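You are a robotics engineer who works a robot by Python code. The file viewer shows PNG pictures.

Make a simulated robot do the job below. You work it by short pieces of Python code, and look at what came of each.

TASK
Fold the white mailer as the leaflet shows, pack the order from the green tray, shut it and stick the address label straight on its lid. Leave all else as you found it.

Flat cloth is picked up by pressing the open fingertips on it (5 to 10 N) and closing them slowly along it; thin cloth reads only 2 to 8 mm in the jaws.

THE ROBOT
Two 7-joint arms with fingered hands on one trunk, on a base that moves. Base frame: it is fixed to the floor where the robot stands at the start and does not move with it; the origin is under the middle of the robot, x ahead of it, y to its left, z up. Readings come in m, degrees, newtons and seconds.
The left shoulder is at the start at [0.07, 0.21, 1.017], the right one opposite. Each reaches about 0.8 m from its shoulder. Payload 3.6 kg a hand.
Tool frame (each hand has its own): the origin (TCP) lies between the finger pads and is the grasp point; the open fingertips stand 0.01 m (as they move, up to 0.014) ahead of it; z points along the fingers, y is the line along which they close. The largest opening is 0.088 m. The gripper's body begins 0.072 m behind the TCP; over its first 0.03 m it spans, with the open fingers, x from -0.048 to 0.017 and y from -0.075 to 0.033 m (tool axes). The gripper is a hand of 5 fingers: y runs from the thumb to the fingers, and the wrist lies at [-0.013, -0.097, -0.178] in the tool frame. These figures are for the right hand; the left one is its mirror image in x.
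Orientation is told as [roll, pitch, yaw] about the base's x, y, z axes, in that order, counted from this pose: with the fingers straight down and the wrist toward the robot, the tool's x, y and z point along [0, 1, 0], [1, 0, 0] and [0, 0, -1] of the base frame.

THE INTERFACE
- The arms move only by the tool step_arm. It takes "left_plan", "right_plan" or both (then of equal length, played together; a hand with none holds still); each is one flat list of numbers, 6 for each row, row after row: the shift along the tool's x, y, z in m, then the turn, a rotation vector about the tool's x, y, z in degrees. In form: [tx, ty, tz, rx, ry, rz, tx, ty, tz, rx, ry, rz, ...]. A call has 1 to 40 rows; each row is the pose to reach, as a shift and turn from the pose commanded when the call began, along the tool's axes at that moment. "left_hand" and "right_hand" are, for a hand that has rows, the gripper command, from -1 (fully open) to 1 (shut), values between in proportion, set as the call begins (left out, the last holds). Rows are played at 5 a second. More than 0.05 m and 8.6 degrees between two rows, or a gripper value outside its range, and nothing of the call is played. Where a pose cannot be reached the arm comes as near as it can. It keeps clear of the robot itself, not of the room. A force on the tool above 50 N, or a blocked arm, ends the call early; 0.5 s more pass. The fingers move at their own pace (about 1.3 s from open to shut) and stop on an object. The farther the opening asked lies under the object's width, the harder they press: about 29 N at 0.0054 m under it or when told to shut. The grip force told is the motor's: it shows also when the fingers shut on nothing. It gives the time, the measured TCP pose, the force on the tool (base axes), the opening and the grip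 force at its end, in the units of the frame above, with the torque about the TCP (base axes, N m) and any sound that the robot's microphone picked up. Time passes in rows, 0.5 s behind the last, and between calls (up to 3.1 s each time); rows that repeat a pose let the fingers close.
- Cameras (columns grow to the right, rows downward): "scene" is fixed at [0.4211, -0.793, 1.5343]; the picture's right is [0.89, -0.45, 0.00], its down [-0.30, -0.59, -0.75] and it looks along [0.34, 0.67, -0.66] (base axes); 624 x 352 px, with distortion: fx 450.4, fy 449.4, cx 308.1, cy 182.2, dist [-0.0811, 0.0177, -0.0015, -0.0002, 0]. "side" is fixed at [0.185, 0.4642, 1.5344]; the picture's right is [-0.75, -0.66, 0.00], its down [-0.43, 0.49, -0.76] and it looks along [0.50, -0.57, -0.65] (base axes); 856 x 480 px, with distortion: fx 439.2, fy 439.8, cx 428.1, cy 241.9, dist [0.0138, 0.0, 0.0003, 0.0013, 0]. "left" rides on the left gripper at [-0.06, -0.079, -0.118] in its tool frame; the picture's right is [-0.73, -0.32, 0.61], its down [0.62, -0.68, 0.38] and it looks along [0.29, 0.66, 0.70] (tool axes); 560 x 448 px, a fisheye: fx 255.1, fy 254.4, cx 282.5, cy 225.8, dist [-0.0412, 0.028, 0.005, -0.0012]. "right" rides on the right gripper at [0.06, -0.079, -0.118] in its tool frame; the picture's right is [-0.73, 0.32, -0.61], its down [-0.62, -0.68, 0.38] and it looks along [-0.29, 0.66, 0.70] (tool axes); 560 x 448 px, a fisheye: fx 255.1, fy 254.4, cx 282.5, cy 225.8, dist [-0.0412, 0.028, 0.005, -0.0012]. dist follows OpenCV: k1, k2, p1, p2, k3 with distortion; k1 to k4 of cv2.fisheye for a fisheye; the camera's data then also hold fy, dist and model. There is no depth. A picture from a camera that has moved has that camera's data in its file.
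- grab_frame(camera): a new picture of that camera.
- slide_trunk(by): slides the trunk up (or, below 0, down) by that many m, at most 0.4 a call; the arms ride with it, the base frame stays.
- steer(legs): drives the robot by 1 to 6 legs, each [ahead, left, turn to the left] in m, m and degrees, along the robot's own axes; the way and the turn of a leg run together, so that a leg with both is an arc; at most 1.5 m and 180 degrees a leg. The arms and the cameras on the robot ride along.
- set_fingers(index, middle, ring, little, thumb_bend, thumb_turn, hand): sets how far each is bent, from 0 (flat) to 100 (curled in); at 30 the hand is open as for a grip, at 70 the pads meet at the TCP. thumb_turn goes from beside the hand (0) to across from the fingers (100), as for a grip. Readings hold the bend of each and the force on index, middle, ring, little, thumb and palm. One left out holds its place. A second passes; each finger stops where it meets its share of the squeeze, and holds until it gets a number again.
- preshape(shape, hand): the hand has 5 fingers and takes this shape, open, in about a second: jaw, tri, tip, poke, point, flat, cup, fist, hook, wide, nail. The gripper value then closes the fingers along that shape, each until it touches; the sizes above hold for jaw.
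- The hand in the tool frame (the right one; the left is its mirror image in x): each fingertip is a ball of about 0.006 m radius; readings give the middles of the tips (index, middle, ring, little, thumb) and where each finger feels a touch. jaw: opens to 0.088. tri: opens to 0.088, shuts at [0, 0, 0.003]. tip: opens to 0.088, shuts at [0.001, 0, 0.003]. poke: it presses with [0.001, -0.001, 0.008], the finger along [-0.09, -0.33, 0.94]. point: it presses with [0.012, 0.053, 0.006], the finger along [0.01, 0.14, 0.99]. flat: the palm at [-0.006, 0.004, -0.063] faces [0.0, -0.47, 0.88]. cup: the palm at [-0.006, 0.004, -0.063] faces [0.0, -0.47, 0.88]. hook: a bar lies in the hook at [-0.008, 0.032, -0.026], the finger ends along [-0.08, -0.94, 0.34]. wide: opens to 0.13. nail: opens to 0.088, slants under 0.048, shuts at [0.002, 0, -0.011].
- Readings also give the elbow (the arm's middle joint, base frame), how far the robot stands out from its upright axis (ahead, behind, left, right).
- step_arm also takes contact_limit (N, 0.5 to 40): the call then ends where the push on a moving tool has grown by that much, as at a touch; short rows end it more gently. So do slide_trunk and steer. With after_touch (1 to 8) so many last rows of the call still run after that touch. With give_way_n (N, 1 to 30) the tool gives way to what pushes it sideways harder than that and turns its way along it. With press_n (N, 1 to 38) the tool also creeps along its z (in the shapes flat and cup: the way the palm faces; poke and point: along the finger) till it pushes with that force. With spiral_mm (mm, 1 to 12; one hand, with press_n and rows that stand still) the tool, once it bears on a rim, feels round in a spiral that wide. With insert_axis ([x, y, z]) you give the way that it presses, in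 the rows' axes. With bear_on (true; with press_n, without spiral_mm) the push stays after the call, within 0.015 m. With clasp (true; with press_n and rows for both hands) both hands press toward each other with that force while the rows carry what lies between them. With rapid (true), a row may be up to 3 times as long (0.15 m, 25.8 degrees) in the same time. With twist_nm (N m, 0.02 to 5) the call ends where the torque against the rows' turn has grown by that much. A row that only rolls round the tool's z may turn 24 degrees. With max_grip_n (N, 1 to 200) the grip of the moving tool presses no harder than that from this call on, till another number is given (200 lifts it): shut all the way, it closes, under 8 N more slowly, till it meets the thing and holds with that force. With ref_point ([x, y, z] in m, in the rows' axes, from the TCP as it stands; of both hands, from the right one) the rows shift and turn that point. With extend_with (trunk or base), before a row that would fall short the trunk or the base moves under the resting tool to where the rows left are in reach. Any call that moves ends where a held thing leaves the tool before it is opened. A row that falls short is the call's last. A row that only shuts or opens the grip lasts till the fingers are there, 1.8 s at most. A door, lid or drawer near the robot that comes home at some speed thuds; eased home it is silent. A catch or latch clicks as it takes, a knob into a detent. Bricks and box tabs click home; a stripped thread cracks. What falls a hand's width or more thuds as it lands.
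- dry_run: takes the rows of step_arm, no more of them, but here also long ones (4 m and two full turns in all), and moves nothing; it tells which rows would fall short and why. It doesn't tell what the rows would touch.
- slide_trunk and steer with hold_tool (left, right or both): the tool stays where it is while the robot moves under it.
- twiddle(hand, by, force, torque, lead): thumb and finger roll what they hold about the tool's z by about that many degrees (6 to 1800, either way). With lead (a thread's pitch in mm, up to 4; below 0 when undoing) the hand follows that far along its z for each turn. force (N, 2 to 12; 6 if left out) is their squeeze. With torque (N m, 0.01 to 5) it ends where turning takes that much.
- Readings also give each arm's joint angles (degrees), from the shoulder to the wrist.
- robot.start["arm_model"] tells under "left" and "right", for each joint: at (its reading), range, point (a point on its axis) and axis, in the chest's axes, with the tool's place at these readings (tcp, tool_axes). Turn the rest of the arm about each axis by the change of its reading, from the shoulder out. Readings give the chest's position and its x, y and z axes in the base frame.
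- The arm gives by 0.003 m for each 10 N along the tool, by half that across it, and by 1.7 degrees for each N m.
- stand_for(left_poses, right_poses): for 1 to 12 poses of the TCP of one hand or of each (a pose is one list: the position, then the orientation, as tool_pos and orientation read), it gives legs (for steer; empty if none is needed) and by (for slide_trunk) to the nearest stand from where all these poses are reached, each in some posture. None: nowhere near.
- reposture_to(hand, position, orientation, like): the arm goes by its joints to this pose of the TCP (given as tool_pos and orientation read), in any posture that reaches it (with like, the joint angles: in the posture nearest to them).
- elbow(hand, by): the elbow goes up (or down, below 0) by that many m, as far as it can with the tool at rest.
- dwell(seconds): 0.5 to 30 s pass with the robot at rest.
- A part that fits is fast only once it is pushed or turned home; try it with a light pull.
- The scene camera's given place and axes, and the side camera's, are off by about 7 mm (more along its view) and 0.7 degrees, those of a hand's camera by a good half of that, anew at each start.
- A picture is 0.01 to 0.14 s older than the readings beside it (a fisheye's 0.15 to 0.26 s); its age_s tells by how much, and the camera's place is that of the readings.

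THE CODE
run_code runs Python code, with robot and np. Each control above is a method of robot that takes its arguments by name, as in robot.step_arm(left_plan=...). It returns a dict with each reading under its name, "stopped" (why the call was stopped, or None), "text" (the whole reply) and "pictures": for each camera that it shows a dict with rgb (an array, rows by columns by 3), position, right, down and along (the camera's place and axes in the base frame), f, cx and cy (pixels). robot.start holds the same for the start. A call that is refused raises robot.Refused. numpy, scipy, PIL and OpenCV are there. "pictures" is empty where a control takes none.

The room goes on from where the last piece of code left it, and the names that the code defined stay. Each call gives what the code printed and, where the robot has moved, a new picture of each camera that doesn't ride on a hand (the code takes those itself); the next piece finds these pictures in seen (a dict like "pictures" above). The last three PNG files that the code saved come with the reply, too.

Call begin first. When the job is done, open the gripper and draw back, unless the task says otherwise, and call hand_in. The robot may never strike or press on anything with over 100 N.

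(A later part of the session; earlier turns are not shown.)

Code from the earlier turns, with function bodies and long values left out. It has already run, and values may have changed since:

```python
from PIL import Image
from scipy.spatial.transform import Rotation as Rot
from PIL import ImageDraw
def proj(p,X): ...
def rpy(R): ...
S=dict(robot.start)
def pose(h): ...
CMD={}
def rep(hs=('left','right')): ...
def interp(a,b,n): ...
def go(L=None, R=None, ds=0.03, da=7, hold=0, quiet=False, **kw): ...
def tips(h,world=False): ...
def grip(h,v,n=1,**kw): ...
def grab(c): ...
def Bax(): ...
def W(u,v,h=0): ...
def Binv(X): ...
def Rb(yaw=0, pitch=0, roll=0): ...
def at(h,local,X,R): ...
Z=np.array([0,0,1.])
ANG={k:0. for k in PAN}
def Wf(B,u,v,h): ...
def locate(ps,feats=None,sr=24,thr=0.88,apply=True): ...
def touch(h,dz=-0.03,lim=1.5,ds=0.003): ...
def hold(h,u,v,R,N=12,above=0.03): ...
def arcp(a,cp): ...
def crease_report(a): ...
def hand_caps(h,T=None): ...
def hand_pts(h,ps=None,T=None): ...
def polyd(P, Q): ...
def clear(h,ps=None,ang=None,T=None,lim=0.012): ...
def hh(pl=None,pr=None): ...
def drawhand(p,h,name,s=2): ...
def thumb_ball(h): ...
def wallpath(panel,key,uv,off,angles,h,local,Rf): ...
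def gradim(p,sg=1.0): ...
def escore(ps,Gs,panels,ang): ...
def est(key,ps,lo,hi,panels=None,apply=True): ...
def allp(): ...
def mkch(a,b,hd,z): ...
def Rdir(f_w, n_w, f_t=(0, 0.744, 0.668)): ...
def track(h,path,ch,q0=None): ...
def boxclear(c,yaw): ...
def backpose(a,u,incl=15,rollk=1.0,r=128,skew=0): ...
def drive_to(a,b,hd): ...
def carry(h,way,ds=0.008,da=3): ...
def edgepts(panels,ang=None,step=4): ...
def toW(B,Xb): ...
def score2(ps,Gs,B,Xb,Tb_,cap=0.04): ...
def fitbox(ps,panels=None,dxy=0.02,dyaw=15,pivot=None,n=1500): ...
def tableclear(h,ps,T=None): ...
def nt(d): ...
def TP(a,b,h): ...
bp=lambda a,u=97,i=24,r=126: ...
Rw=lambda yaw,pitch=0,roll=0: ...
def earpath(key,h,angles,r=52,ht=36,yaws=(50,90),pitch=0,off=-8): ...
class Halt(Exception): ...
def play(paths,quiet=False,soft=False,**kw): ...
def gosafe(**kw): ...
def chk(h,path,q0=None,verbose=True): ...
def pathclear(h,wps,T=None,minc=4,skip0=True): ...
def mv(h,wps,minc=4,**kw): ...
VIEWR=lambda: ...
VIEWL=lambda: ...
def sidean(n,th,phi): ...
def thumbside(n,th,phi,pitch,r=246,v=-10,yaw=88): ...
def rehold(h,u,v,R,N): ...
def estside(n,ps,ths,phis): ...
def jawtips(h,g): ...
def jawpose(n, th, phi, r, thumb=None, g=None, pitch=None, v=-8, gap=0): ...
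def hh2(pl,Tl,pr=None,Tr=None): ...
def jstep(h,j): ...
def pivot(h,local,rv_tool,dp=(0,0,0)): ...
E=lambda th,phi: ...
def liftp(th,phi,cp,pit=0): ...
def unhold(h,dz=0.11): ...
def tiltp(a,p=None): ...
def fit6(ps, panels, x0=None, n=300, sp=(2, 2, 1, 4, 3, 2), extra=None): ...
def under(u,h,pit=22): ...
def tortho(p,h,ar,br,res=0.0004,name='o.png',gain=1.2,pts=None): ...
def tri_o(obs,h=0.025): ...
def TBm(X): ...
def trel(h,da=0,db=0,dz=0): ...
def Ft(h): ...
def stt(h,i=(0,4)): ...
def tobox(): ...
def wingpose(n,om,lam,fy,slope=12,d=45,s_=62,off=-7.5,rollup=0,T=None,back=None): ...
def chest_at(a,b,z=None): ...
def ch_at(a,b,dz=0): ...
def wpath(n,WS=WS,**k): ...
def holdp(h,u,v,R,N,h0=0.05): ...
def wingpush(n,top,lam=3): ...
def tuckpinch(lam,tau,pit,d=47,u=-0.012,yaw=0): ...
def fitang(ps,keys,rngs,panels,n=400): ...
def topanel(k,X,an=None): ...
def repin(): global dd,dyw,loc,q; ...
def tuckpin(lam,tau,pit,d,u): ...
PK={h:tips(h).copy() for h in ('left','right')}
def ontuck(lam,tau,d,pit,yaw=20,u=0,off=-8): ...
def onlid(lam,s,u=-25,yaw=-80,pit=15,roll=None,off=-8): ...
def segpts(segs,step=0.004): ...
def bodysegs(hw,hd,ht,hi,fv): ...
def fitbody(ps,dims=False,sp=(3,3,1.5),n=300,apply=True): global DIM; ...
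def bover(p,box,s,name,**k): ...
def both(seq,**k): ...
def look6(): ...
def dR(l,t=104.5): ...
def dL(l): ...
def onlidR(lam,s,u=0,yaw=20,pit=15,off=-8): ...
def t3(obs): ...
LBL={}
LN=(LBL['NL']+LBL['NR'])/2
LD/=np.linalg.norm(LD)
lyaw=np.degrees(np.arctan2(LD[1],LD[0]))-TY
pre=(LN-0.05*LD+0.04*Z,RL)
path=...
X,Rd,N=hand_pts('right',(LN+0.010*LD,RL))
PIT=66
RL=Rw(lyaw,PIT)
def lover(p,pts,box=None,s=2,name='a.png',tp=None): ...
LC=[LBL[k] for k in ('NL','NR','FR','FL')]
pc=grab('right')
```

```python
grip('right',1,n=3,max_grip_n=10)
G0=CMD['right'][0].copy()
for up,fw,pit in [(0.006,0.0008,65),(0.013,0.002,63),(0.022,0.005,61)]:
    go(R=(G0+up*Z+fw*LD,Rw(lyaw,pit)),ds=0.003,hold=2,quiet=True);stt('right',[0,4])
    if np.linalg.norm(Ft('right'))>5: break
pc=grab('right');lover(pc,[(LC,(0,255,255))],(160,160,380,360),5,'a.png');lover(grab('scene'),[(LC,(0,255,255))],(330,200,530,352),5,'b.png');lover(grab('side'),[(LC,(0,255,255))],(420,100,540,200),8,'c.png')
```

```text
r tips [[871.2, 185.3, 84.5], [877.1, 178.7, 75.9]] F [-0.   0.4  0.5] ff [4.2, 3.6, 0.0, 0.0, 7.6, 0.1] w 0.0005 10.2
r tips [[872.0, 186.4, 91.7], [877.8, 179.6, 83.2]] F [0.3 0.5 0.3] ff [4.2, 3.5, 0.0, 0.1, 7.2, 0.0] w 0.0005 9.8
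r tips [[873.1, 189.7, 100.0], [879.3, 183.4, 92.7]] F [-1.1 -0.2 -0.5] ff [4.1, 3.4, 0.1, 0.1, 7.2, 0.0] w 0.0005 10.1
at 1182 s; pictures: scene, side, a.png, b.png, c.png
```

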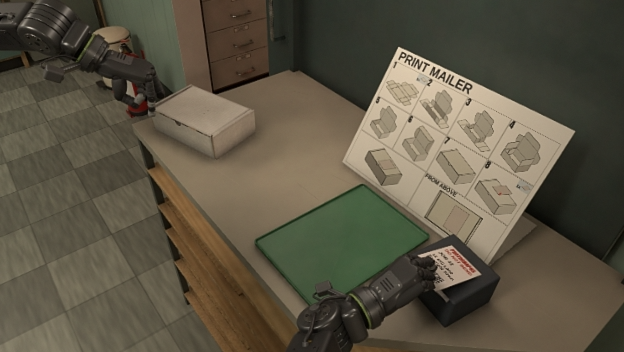

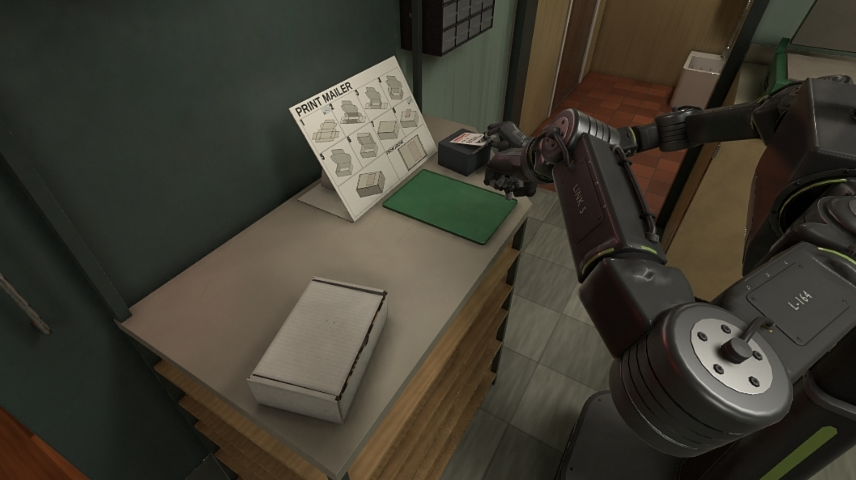

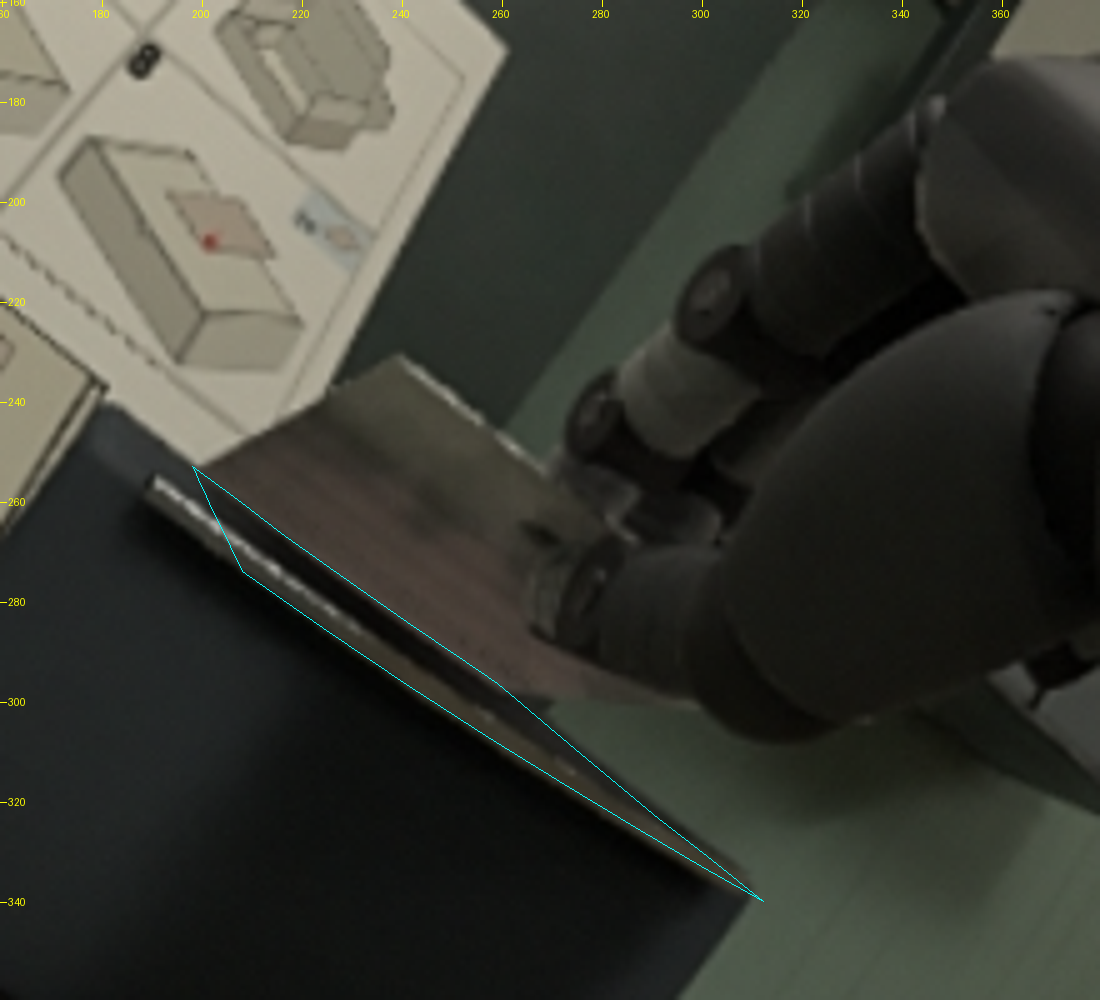

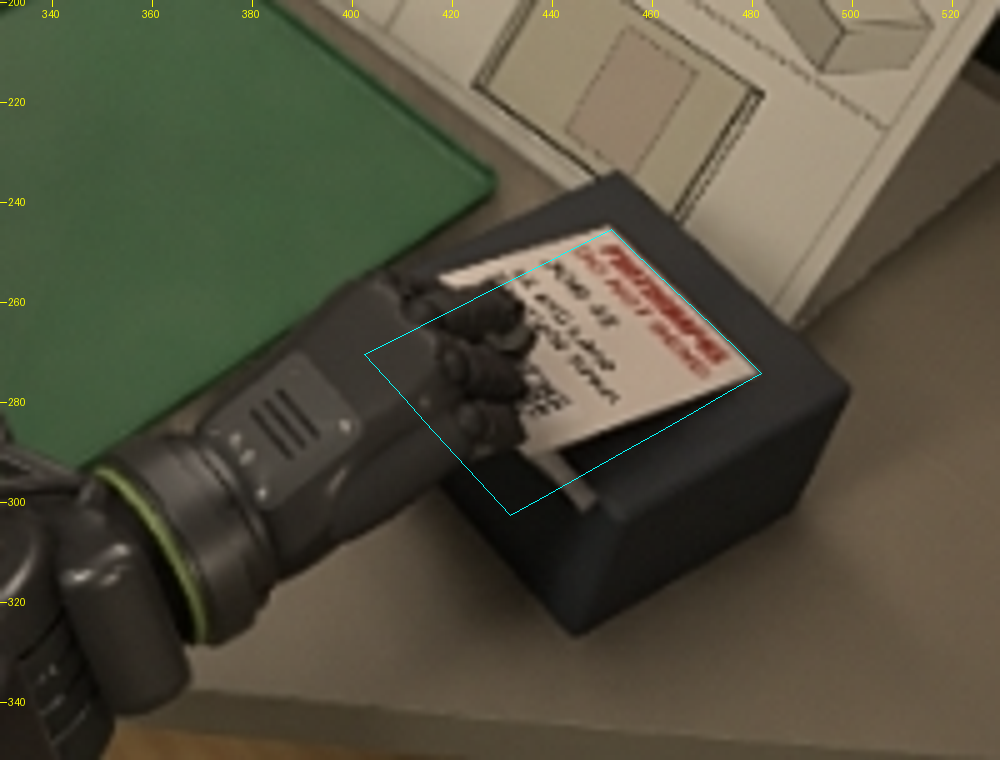

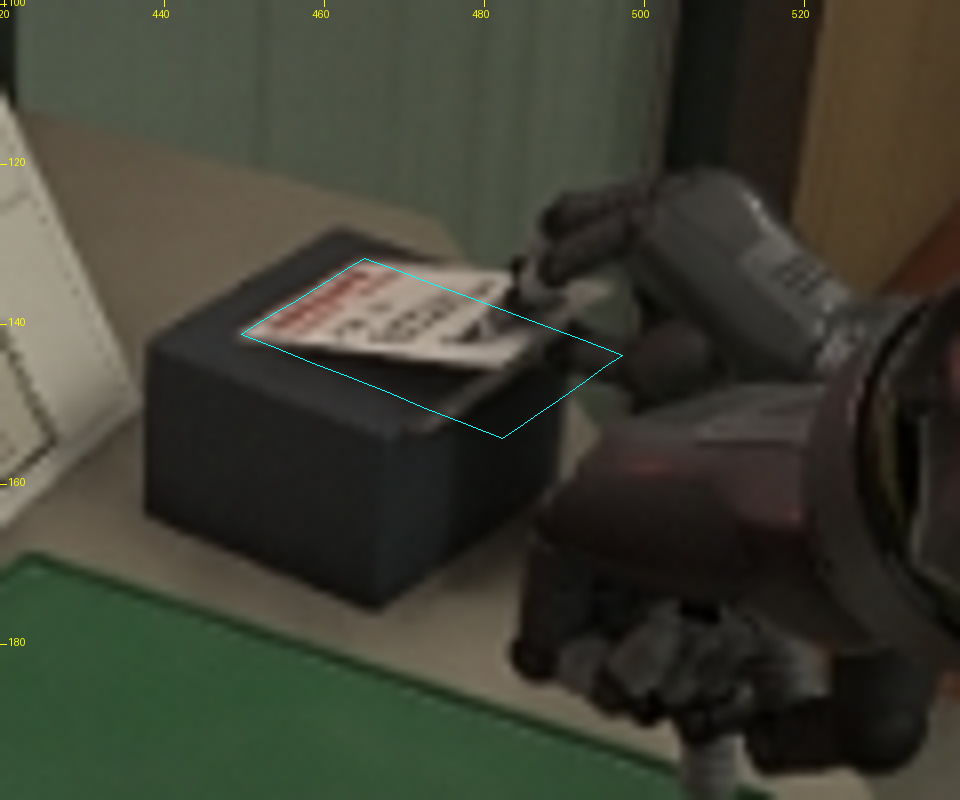

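```python
for up,fw,pit in [(0.035,0.008,63),(0.05,0.013,66),(0.065,0.015,68),(0.085,0.012,70)]:
    go(R=(G0+up*Z+fw*LD,Rw(lyaw,pit)),ds=0.004,hold=2,quiet=True);stt('right',[0,4])
    if np.linalg.norm(Ft('right'))>5: break
pc=grab('right');lover(pc,[(LC,(0,255,255))],(160,160,380,380),5,'a.png');lover(grab('scene'),[(LC,(0,255,255))],(330,200,530,352),5,'b.png');lover(grab('side'),[(LC,(0,255,255))],(420,80,540,200),8,'c.png')
```

```text
r tips [[872.1, 190.7, 112.6], [877.7, 183.1, 105.3]] F [-0.3  0.4  0.6] ff [3.6, 3.5, 0.1, 0.1, 7.1, 0.1] w 0.0005 10.0
r tips [[873.4, 198.4, 128.7], [880.1, 190.5, 121.5]] F [-0.3  1.2  0.1] ff [3.8, 3.6, 0.1, 0.0, 7.3, 0.0] w 0.0002 10.3
r tips [[872.3, 197.8, 143.0], [879.2, 190.3, 135.5]] F [ 1.1 -0.8 -0.1] ff [3.7, 3.5, 0.1, 0.0, 7.4, 0.1] w 0.0002 9.6
r tips [[873.6, 194.3, 163.4], [880.4, 187.1, 155.6]] F [-0.1  0.  -0.5] ff [3.7, 3.5, 0.0, 0.1, 7.0, 0.0] w 0.0002 10.1
at 1188 s; pictures: scene, side, a.png, b.png, c.png
```

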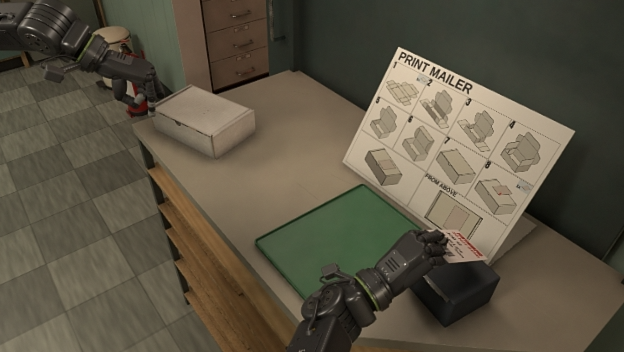

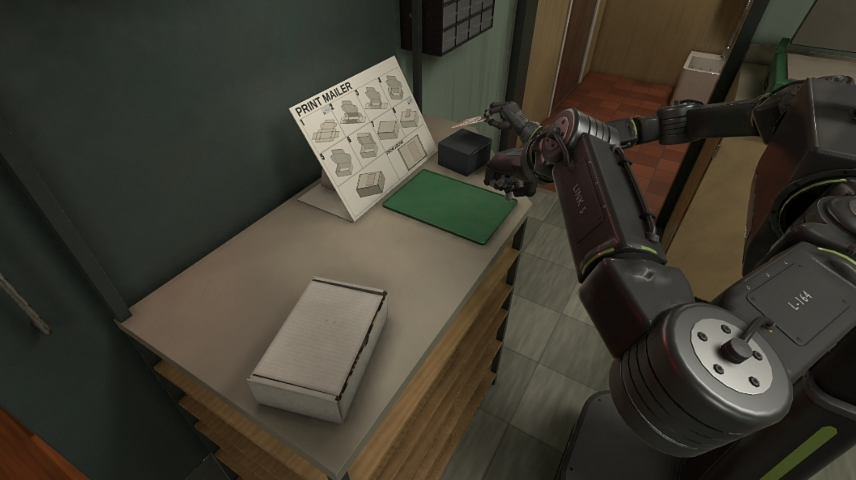

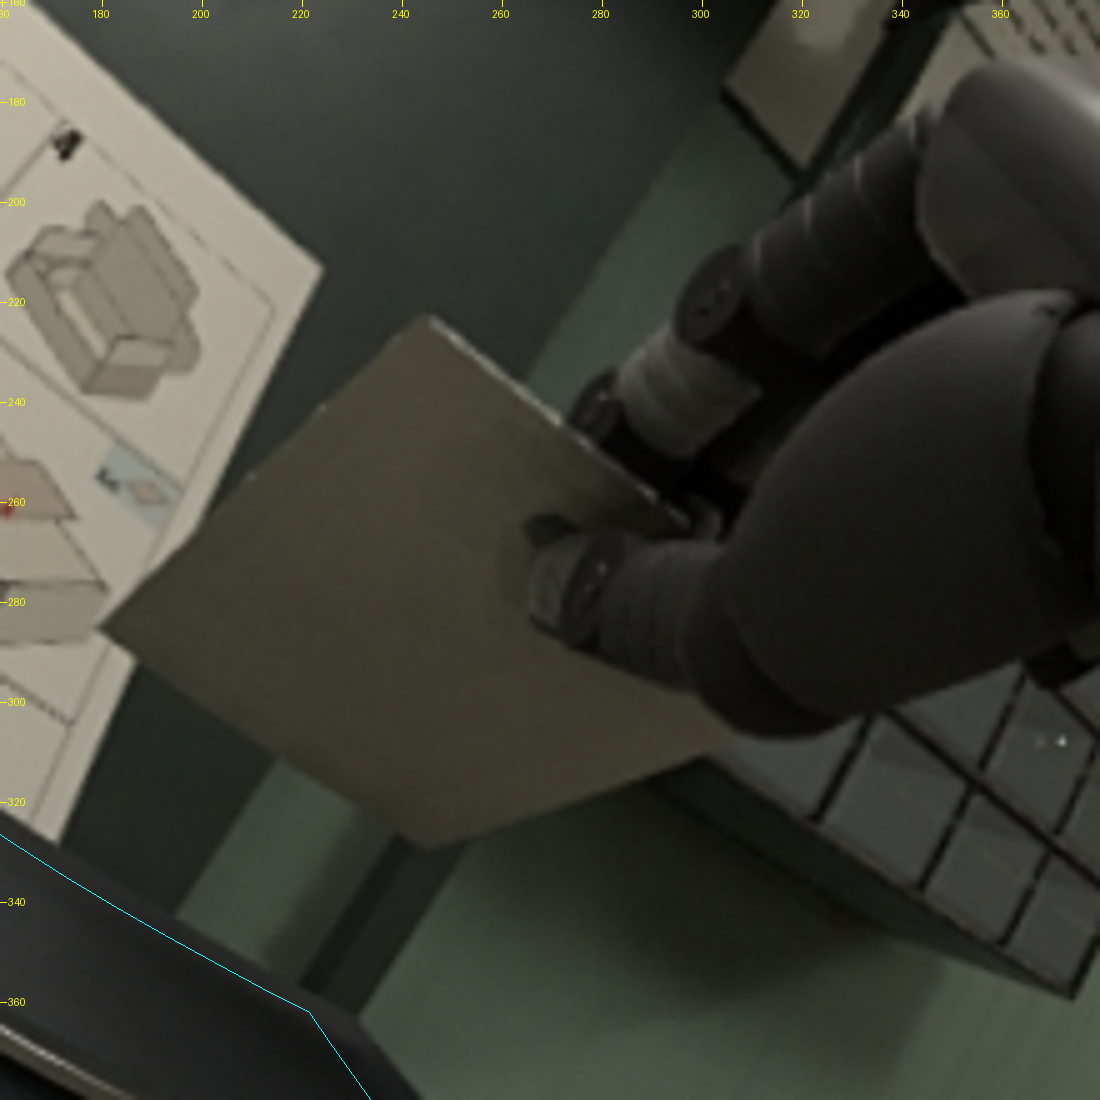

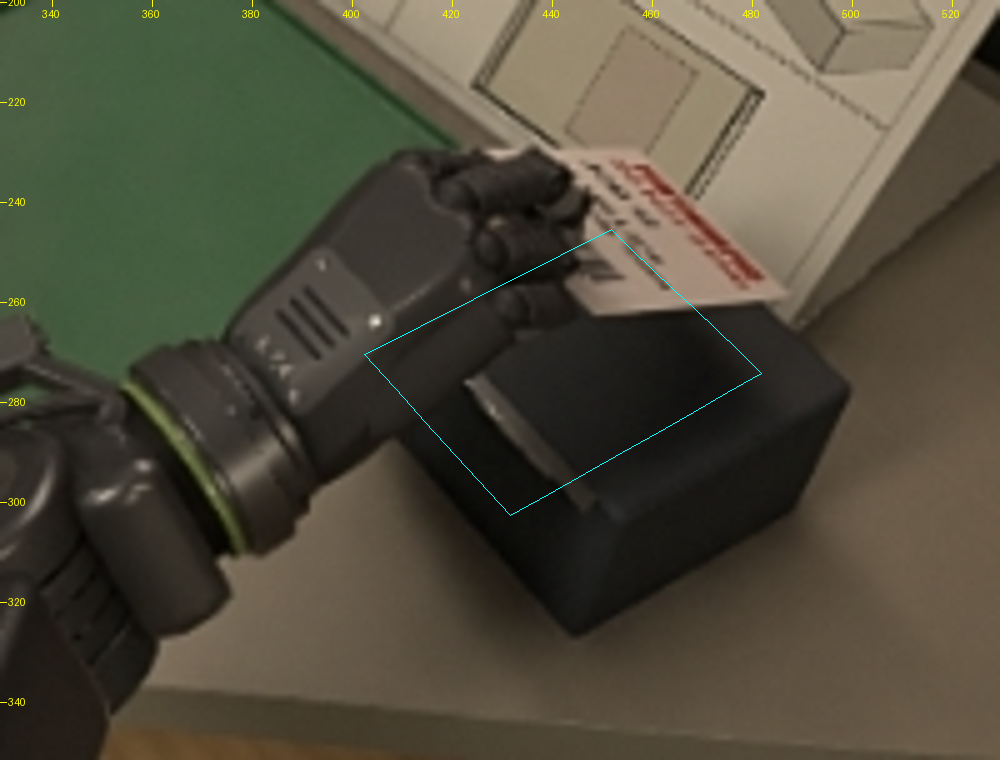

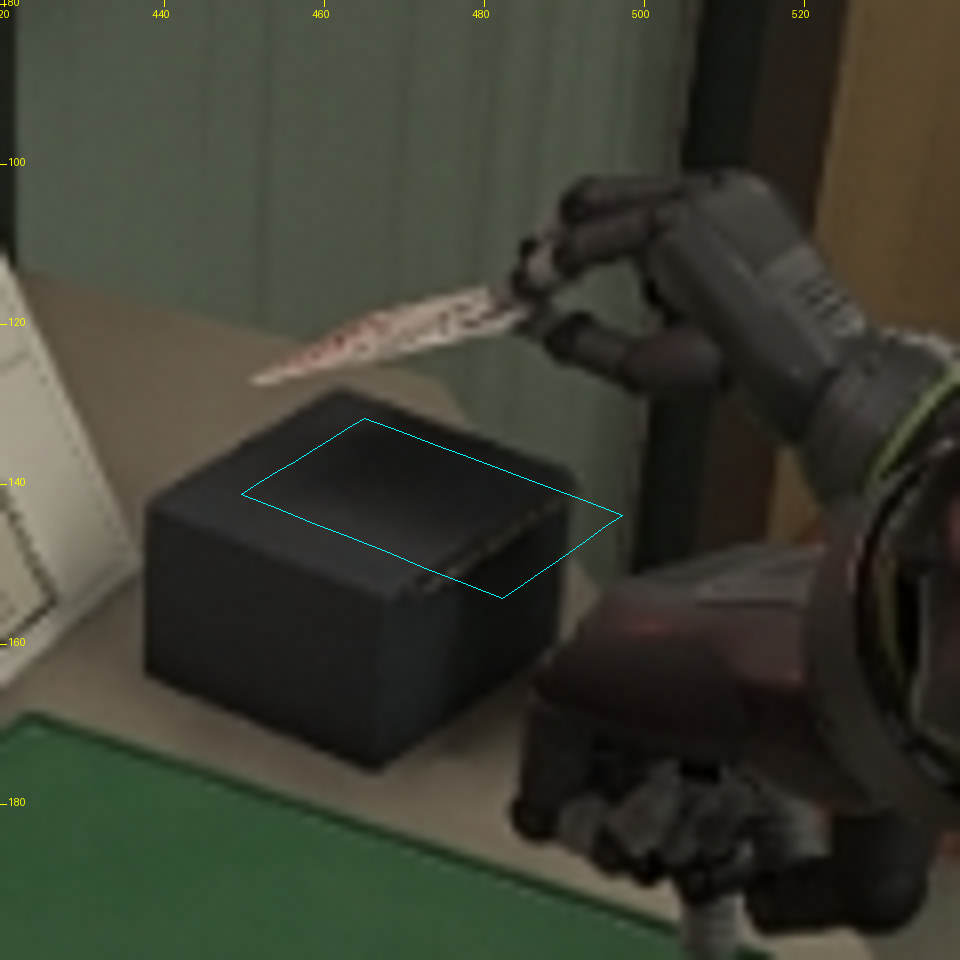

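```python
from scipy.optimize import least_squares
LW,LL=0.0753,0.113
def lab_pts(x,ps_):
    # x: near-edge centre in tool frame (3), rotvec deg (3), bend deg; returns dict of corners in world
    Q=Rot.from_rotvec(x[3:6],degrees=True).as_matrix();o={}
    for k,(sx,sz) in dict(NL=(1,0),NR=(-1,0),FL=(1,1),FR=(-1,1)).items(): o[k]=ps_[0]+ps_[1]@(x[:3]+Q@np.array([sx*LW/2,0,sz*LL]))
    return o
def fit_lab(obs,x0=None):
    x0=np.array([0,0,-0.01,0,0,0.]) if x0 is None else x0
    def res(x): return np.concatenate([w*(proj(p,lab_pts(x,ps_)[k])[0]-uv) for p,ps_,k,uv,w in obs]+[(x[:3]-[0,-0.001,-0.009])/[0.004,0.002,0.004]*0.5])
    r=least_squares(res,x0,x_scale=[.001]*3+[1]*3);print('label in hand',np.round(r.x[:3]*1000,1),np.round(r.x[3:],1),'res',np.round(r.fun,1));return r.x
ps_=pose('right');sc,sd=grab('scene'),grab('side')
XL=fit_lab([(pc,ps_,'NL',(245.3,222.2),1),(pc,ps_,'FL',(178.5,284.3),1),(pc,ps_,'FR',(245,329.3),1),(sc,ps_,'FL',(457.5,229),.5),(sc,ps_,'FR',(487.3,259),.5),(sd,ps_,'FL',(450,127),.3)])
for k,v in lab_pts(XL,ps_).items(): print(k,TBm(v[None]))
U_,V_=Bax()
for ra,rb in [(0.05,-0.53),(0.10,-0.53),(0.15,-0.53),(0.10,-0.48),(0.15,-0.48),(0.20,-0.48),(0.20,-0.44)]:
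    path=[(W(0.02,-0.08,0.16),Rb(0,70)),(W(0.02,-0.04,0.125),Rb(0,70)),(W(0.02,-0.047,0.098),Rb(0,72)),(W(0.02,-0.11,0.10),Rb(0,70))]
    b=track('right',path,ch_at(ra,rb))
    pl=[at('left',PK['left'][0],W(0.02,v,h),Rb(-75,15,-5)) for v,h in [(0.05,0.13),(0.05,0.075),(-0.045,0.072)]]
    c=track('left',pl,ch_at(ra,rb))
    print(ra,rb,*[None if b is None else (round(b[0],4),round(b[1],2),np.round(b[2][1])) for b in (b,c)])
```

```text
label in hand [  0.7   1.1 -13.6] [ 6.7 -0.4  1.4] res [-0.1  0.1  0.3 -0.  -0.3 -0.1 -0.4  0.3  0.2  0.4  0.3  0.1  0.1  0.5 -0.6]
NL [[840.9 183.  168.2]]
NR [[915.2 170.8 166.7]]
FL [[856.2 282.9 117.7]]
FR [[930.5 270.7 116.1]]
0.05 -0.53 (np.float64(0.0), np.float64(0.59), array([ 14.,  13., -15.,  90.,   1.,   7.,  16.])) None
0.1 -0.53 (np.float64(0.0), np.float64(0.68), array([ 14.,   4., -15.,  89.,  -8.,   6.,  16.])) None
0.15 -0.53 (np.float64(0.0), np.float64(0.74), array([ 30.,  20., -51.,  86., -85., -31., 116.])) None
0.1 -0.48 (np.float64(0.0), np.float64(0.73), array([ 20.,  30., -45., 100., -84., -30., 114.])) (np.float64(0.0), np.float64(0.72), array([ 68.,   1., -59.,  34.,  91., -47., -44.]))
0.15 -0.48 (np.float64(0.0), np.float64(0.7), array([ 22.,  23., -48.,  98., -82., -32., 107.])) (np.float64(0.0), np.float64(0.64), array([ 66.,   9., -59.,  42.,  92., -49., -44.]))
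0.2 -0.48 (np.float64(0.0), np.float64(0.67), array([ 24.,  16., -52.,  94., -82., -35., 104.])) (np.float64(0.0), np.float64(0.67), array([ 65.,  15., -57.,  46.,  94., -52., -47.]))
0.2 -0.44 (np.float64(0.0), np.float64(0.64), array([ 18.,  17., -51., 102., -82., -36.,  98.])) (np.float64(0.0), np.float64(0.62), array([ 62.,  25., -62.,  65.,  91., -47., -34.]))
at 1188 s; pictures: none, as the robot has not moved
```

```python
go(R=(TP(0.80,0.06,0.20),Rw(0,68)),ds=0.012,da=3,hold=1,quiet=True);rep(['right']);print(S['right_elbow'])
drive_to(0.19,-0.465,10.9);rep(['left','right'])
pc=grab('right');lp=lab_pts(XL,pose('right'));lover(pc,[([lp[k] for k in ('NL','NR','FR','FL')],(0,255,255))],None,2,'a.png')
```

```text
R p [ 0.6678 -0.4216  1.053 ] o [-0.3, -68.3, 11.0] F [0.4, -0.3, -0.8] w 0.0002 g 10.1 ff [3.6, 3.5, 0.0, 0.1, 7.1, 0.0] q [46, 55, -72, 117, -51, -63, 105]
[0.3489, -0.7396, 1.0766]
None [0.0436, 0.0704, 10.8] [ 0.198  -0.4612]
L p [0.4664 0.3366 1.117 ] o [-0.5, -10.1, -18.7] F [1.0, 0.4, -0.3] w 0.0 g 0.1 ff [0.1, 0.1, 0.1, 0.1, 0.0, 0.0] q [99, 71, -85, 130, 76, -58, 36]
R p [ 0.6548 -0.0149  1.0532] o [-0.4, -68.4, 11.3] F [-0.4, 0.2, 0.6] w 0.0002 g 9.6 ff [3.6, 3.6, 0.0, 0.0, 7.1, 0.0] q [46, 55, -72, 117, -51, -63, 105]
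at 1194 s; pictures: scene, side, a.png
```

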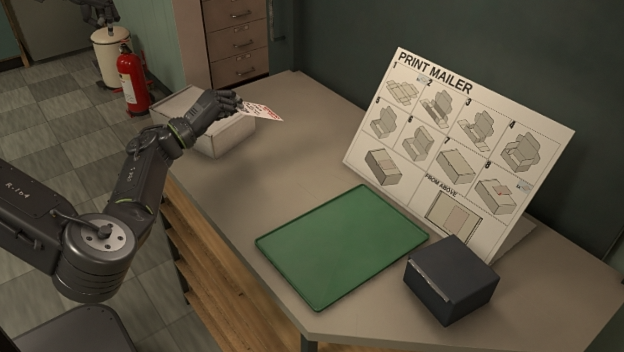

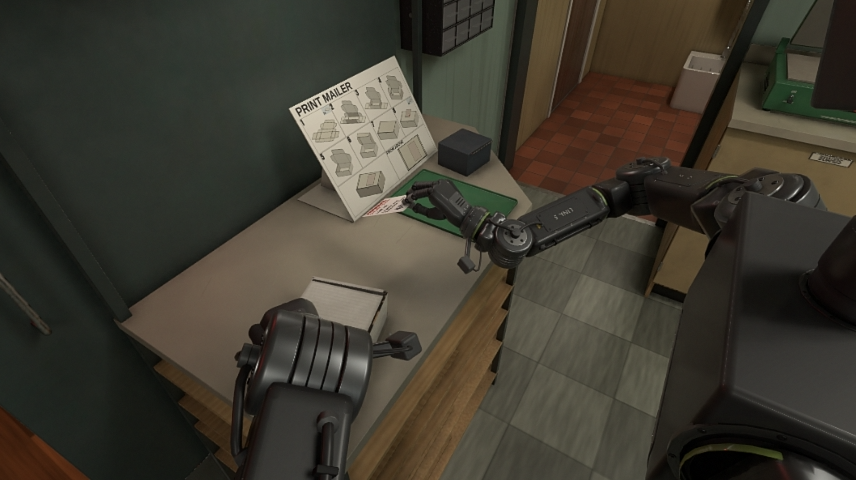

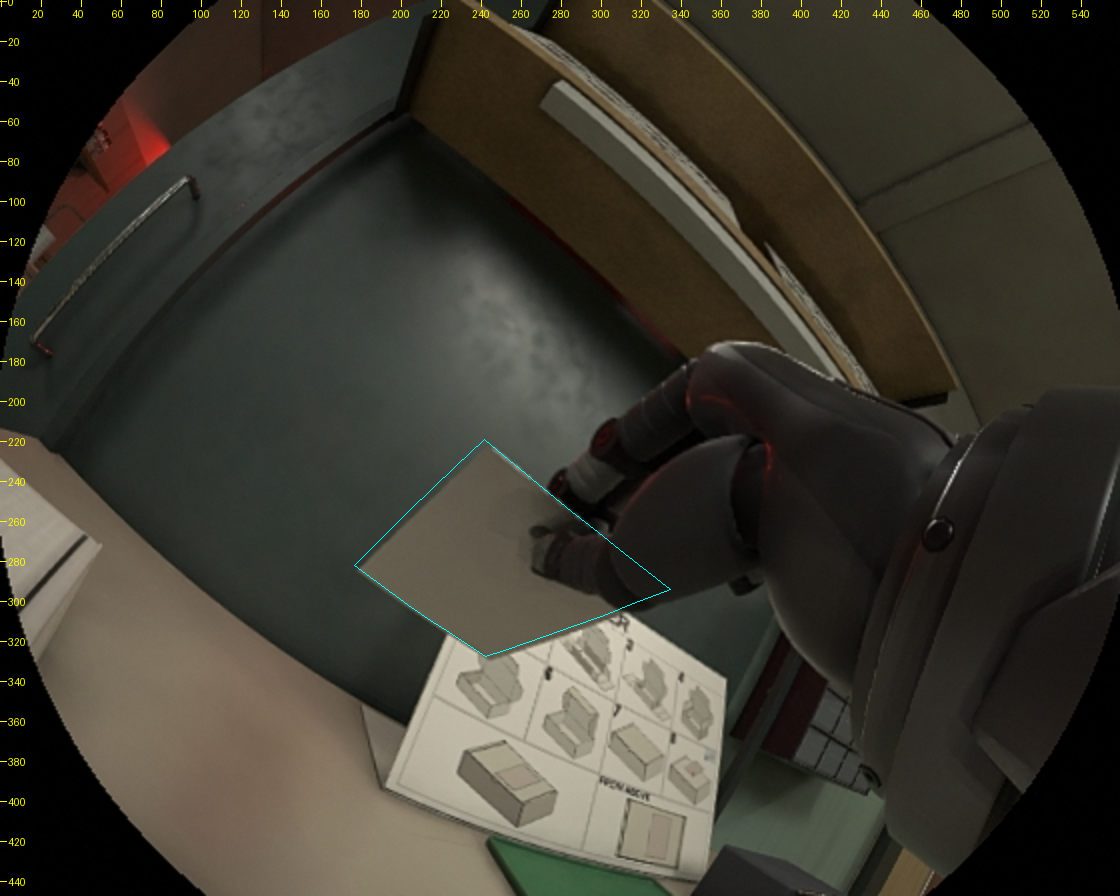

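```python
ANG.update({'lid':92.8,'tuck':86})
def lidh(v): return 0.0662+(v+0.046)*np.tan(np.radians(2.3))
def labpose(sl,dz=0,du=0,dv=0,dyaw=0,x=None):
    x=XL if x is None else x
    Q=Rot.from_rotvec(x[3:6],degrees=True).as_matrix();Rl=Rb(dyaw,90-sl);Rt_=Rl@Q.T
    far=W(0.0196+du,0.0555+dv,lidh(0.0555)+0.0005+dz);return (far-Rt_@(x[:3]+Q@np.array([0,0,LL])),Rt_)
for sl in (26,22,20,18,16,14):
    P=labpose(sl);X,Rd,N=hand_pts('right',P)
    print(sl,np.round(Binv(P[0])*1000,1),np.round(rpy(P[1]),1),clear('right',P,lim=0.03),[(n,TBm(X[[N.index(n)]])[0].tolist()) for n in ('cam','wrist')])
chk('right',interp(CMD['right'],labpose(20,0.04),5)+[labpose(20)])
pl=at('left',PK['left'][0],W(0.0196,0.048,0.16),Rb(-75,15,-5))
chk('left',interp(CMD['left'],pl,5)+[at('left',PK['left'][0],W(0.0196,0.045,0.077),Rb(-75,15,-5))])
print(hh2(at('left',PK['left'][0],W(0.0196,0.045,0.077),Rb(-75,15,-5)),None,labpose(20)),hh2(at('left',PK['left'][0],W(0.0196,0.0,0.077),Rb(-75,15,-5)),None,labpose(20)))
```

```text
26 [ 20.2 -33.5 114.8] [ -3.4 -70.6  31.6] {} [('cam', [167.0, -40.8, 72.9]), ('wrist', [244.8, -32.5, 93.6])]
22 [ 20.2 -36.4 108.5] [ -4.5 -74.6  32.6] {'table/wrist': 20, 'front/t1': 24, 'front/t2': 25, 'lid/t3': 28, 'lid/t2': 29} [('cam', [166.9, -40.3, 56.1]), ('wrist', [245.0, -33.4, 75.8])]
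20 [ 20.2 -37.7 105.2] [ -5.2 -76.6  33.4] {'table/wrist': 10, 'front/t1': 19, 'front/t2': 21, 'lid/t2': 25, 'lid/t3': 25, 'lid/t1': 27, 'tuck/t2': 27, 'tuck/t1': 28, 'front/t3': 29} [('cam', [166.7, -39.7, 47.8]), ('wrist', [245.0, -33.4, 66.9])]
18 [ 20.2 -38.8 102. ] [ -6.3 -78.6  34.4] {'table/wrist': 0, 'front/t1': 15, 'front/t2': 16, 'lid/t2': 21, 'lid/t3': 22, 'tuck/t2': 23, 'lid/t1': 24, 'tuck/t1': 24, 'front/t3': 26, 'front/r2': 27, 'front/r3': 27, 'tuck/t3': 28} [('cam', [166.4, -38.8, 39.5]), ('wrist', [245.0, -33.1, 58.0])]
16 [ 20.2 -39.8  98.6] [ -7.7 -80.6  35.9] {'table/wrist': -10, 'front/t2': 11, 'front/t1': 11, 'lid/t2': 17, 'lid/t3': 18, 'tuck/t2': 18, 'lid/t1': 20, 'tuck/t1': 20, 'front/r2': 22, 'front/r3': 22, 'front/t3': 22, 'tuck/t3': 24, 'lid/i3': 27, 'lid/m3': 27, 'front/l2': 28, 'lid/r2': 28, 'front/l3': 29, 'lid/r3': 29, 'tuck/r2': 29, 'tuck/r3': 30} [('cam', [166.1, -37.6, 31.2]), ('wrist', [244.8, -32.6, 49.1])]
14 [ 20.2 -40.8  95.3] [-10.  -82.6  38.1] {'table/wrist': -20, 'front/t2': 7, 'front/t1': 8, 'lid/t2': 12, 'lid/t3': 14, 'tuck/t2': 14, 'front/r2': 17, 'lid/t1': 17, 'tuck/t1': 17, 'front/r3': 18, 'front/t3': 19, 'tuck/t3': 20, 'front/l2': 24, 'front/l3': 24, 'lid/r2': 24, 'lid/i3': 24, 'lid/m3': 24, 'lid/r3': 24, 'tuck/r2': 25, 'tuck/r3': 25} [('cam', [165.7, -36.2, 22.9]), ('wrist', [244.5, -31.7, 40.3])]
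    ([28, 43, -52, 114, -60, -50, 97], np.float64(0.0), 29)
    ([21, 33, -45, 111, -68, -42, 95], np.float64(0.0), 33)
    ([20, 25, -44, 106, -77, -37, 98], np.float64(0.0), 37)
    ([22, 21, -49, 101, -85, -37, 105], np.float64(0.0), 42)
    ([27, 19, -57, 95, -90, -40, 112], np.float64(0.0), 40)
    ([29, 19, -64, 87, -95, -47, 121], np.float64(0.0), 34)
    ([91, 63, -82, 121, 75, -53, 29], np.float64(0.0), 23)
    ([85, 55, -79, 110, 78, -50, 18], np.float64(0.0), 31)
    ([80, 46, -76, 97, 84, -48, 4], np.float64(0.0), 33)
    ([75, 36, -71, 81, 90, -49, -12], np.float64(0.0), 31)
    ([73, 23, -65, 60, 96, -54, -32], np.float64(0.0), 27)
    ([63, 20, -60, 55, 93, -50, -40], np.float64(0.0), 31)
(59, 't2', 'i3') (16, 't3', 'i3')
at 1194 s; pictures: none, as the robot has not moved
```

```python
go(R=[labpose(22,0.07,du=0.08),labpose(18,0.045),labpose(18,0.03)],ds=0.012,da=3,hold=1,quiet=True);rep(['right'])
pl=at('left',PK['left'][0],W(0.0196,0.06,0.17),Rb(-75,15,-5))
go(L=[(pl[0]+0.06*Z-0.06*U_,pl[1]),pl],ds=0.02,hold=2,quiet=True);rep(['left'])
def lview(box0=(250,150,560,448)):
    ps=allp();lp=lab_pts(XL,pose('right'));poly=[lp[k] for k in ('NL','NR','FR','FL')]
    tg=[W(0.0196+a*LW/2,-0.001+b*LL/2,lidh(b*LL/2)) for a,b in ((-1,-1),(1,-1),(1,1),(-1,1))]
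    lid=[W(a*0.104,v,lidh(v)) for a,v in ((-1,-0.075),(1,-0.075),(1,0.072),(-1,0.072))]
    pts=[(poly,(0,255,255)),(tg,(255,0,255)),(lid,(255,255,0))]
    lover(ps[0],pts,box0,4,'a.png');lover(ps[1],pts,(80,120,400,400),4,'b.png');lover(ps[3],pts,(230,250,430,430),6,'c.png');return ps
ps=lview()
```

```text
R p [0.6085 0.1921 0.9833] o [-6.1, -78.2, 34.3] F [1.0, 0.4, 0.1] w 0.0002 g 10.4 ff [4.2, 4.0, 0.0, 0.0, 8.1, 0.0] q [43, 25, -81, 92, -80, -60, 118]
L p [0.6951 0.2414 1.025 ] o [-5.3, -14.8, -46.0] F [0.4, 0.2, 0.8] w 0.0 g 0.1 ff [0.1, 0.0, 0.0, 0.0, 0.1, 0.0] q [80, 24, -78, 58, 110, -49, -35]
at 1203 s; pictures: scene, side, a.png, b.png, c.png
```

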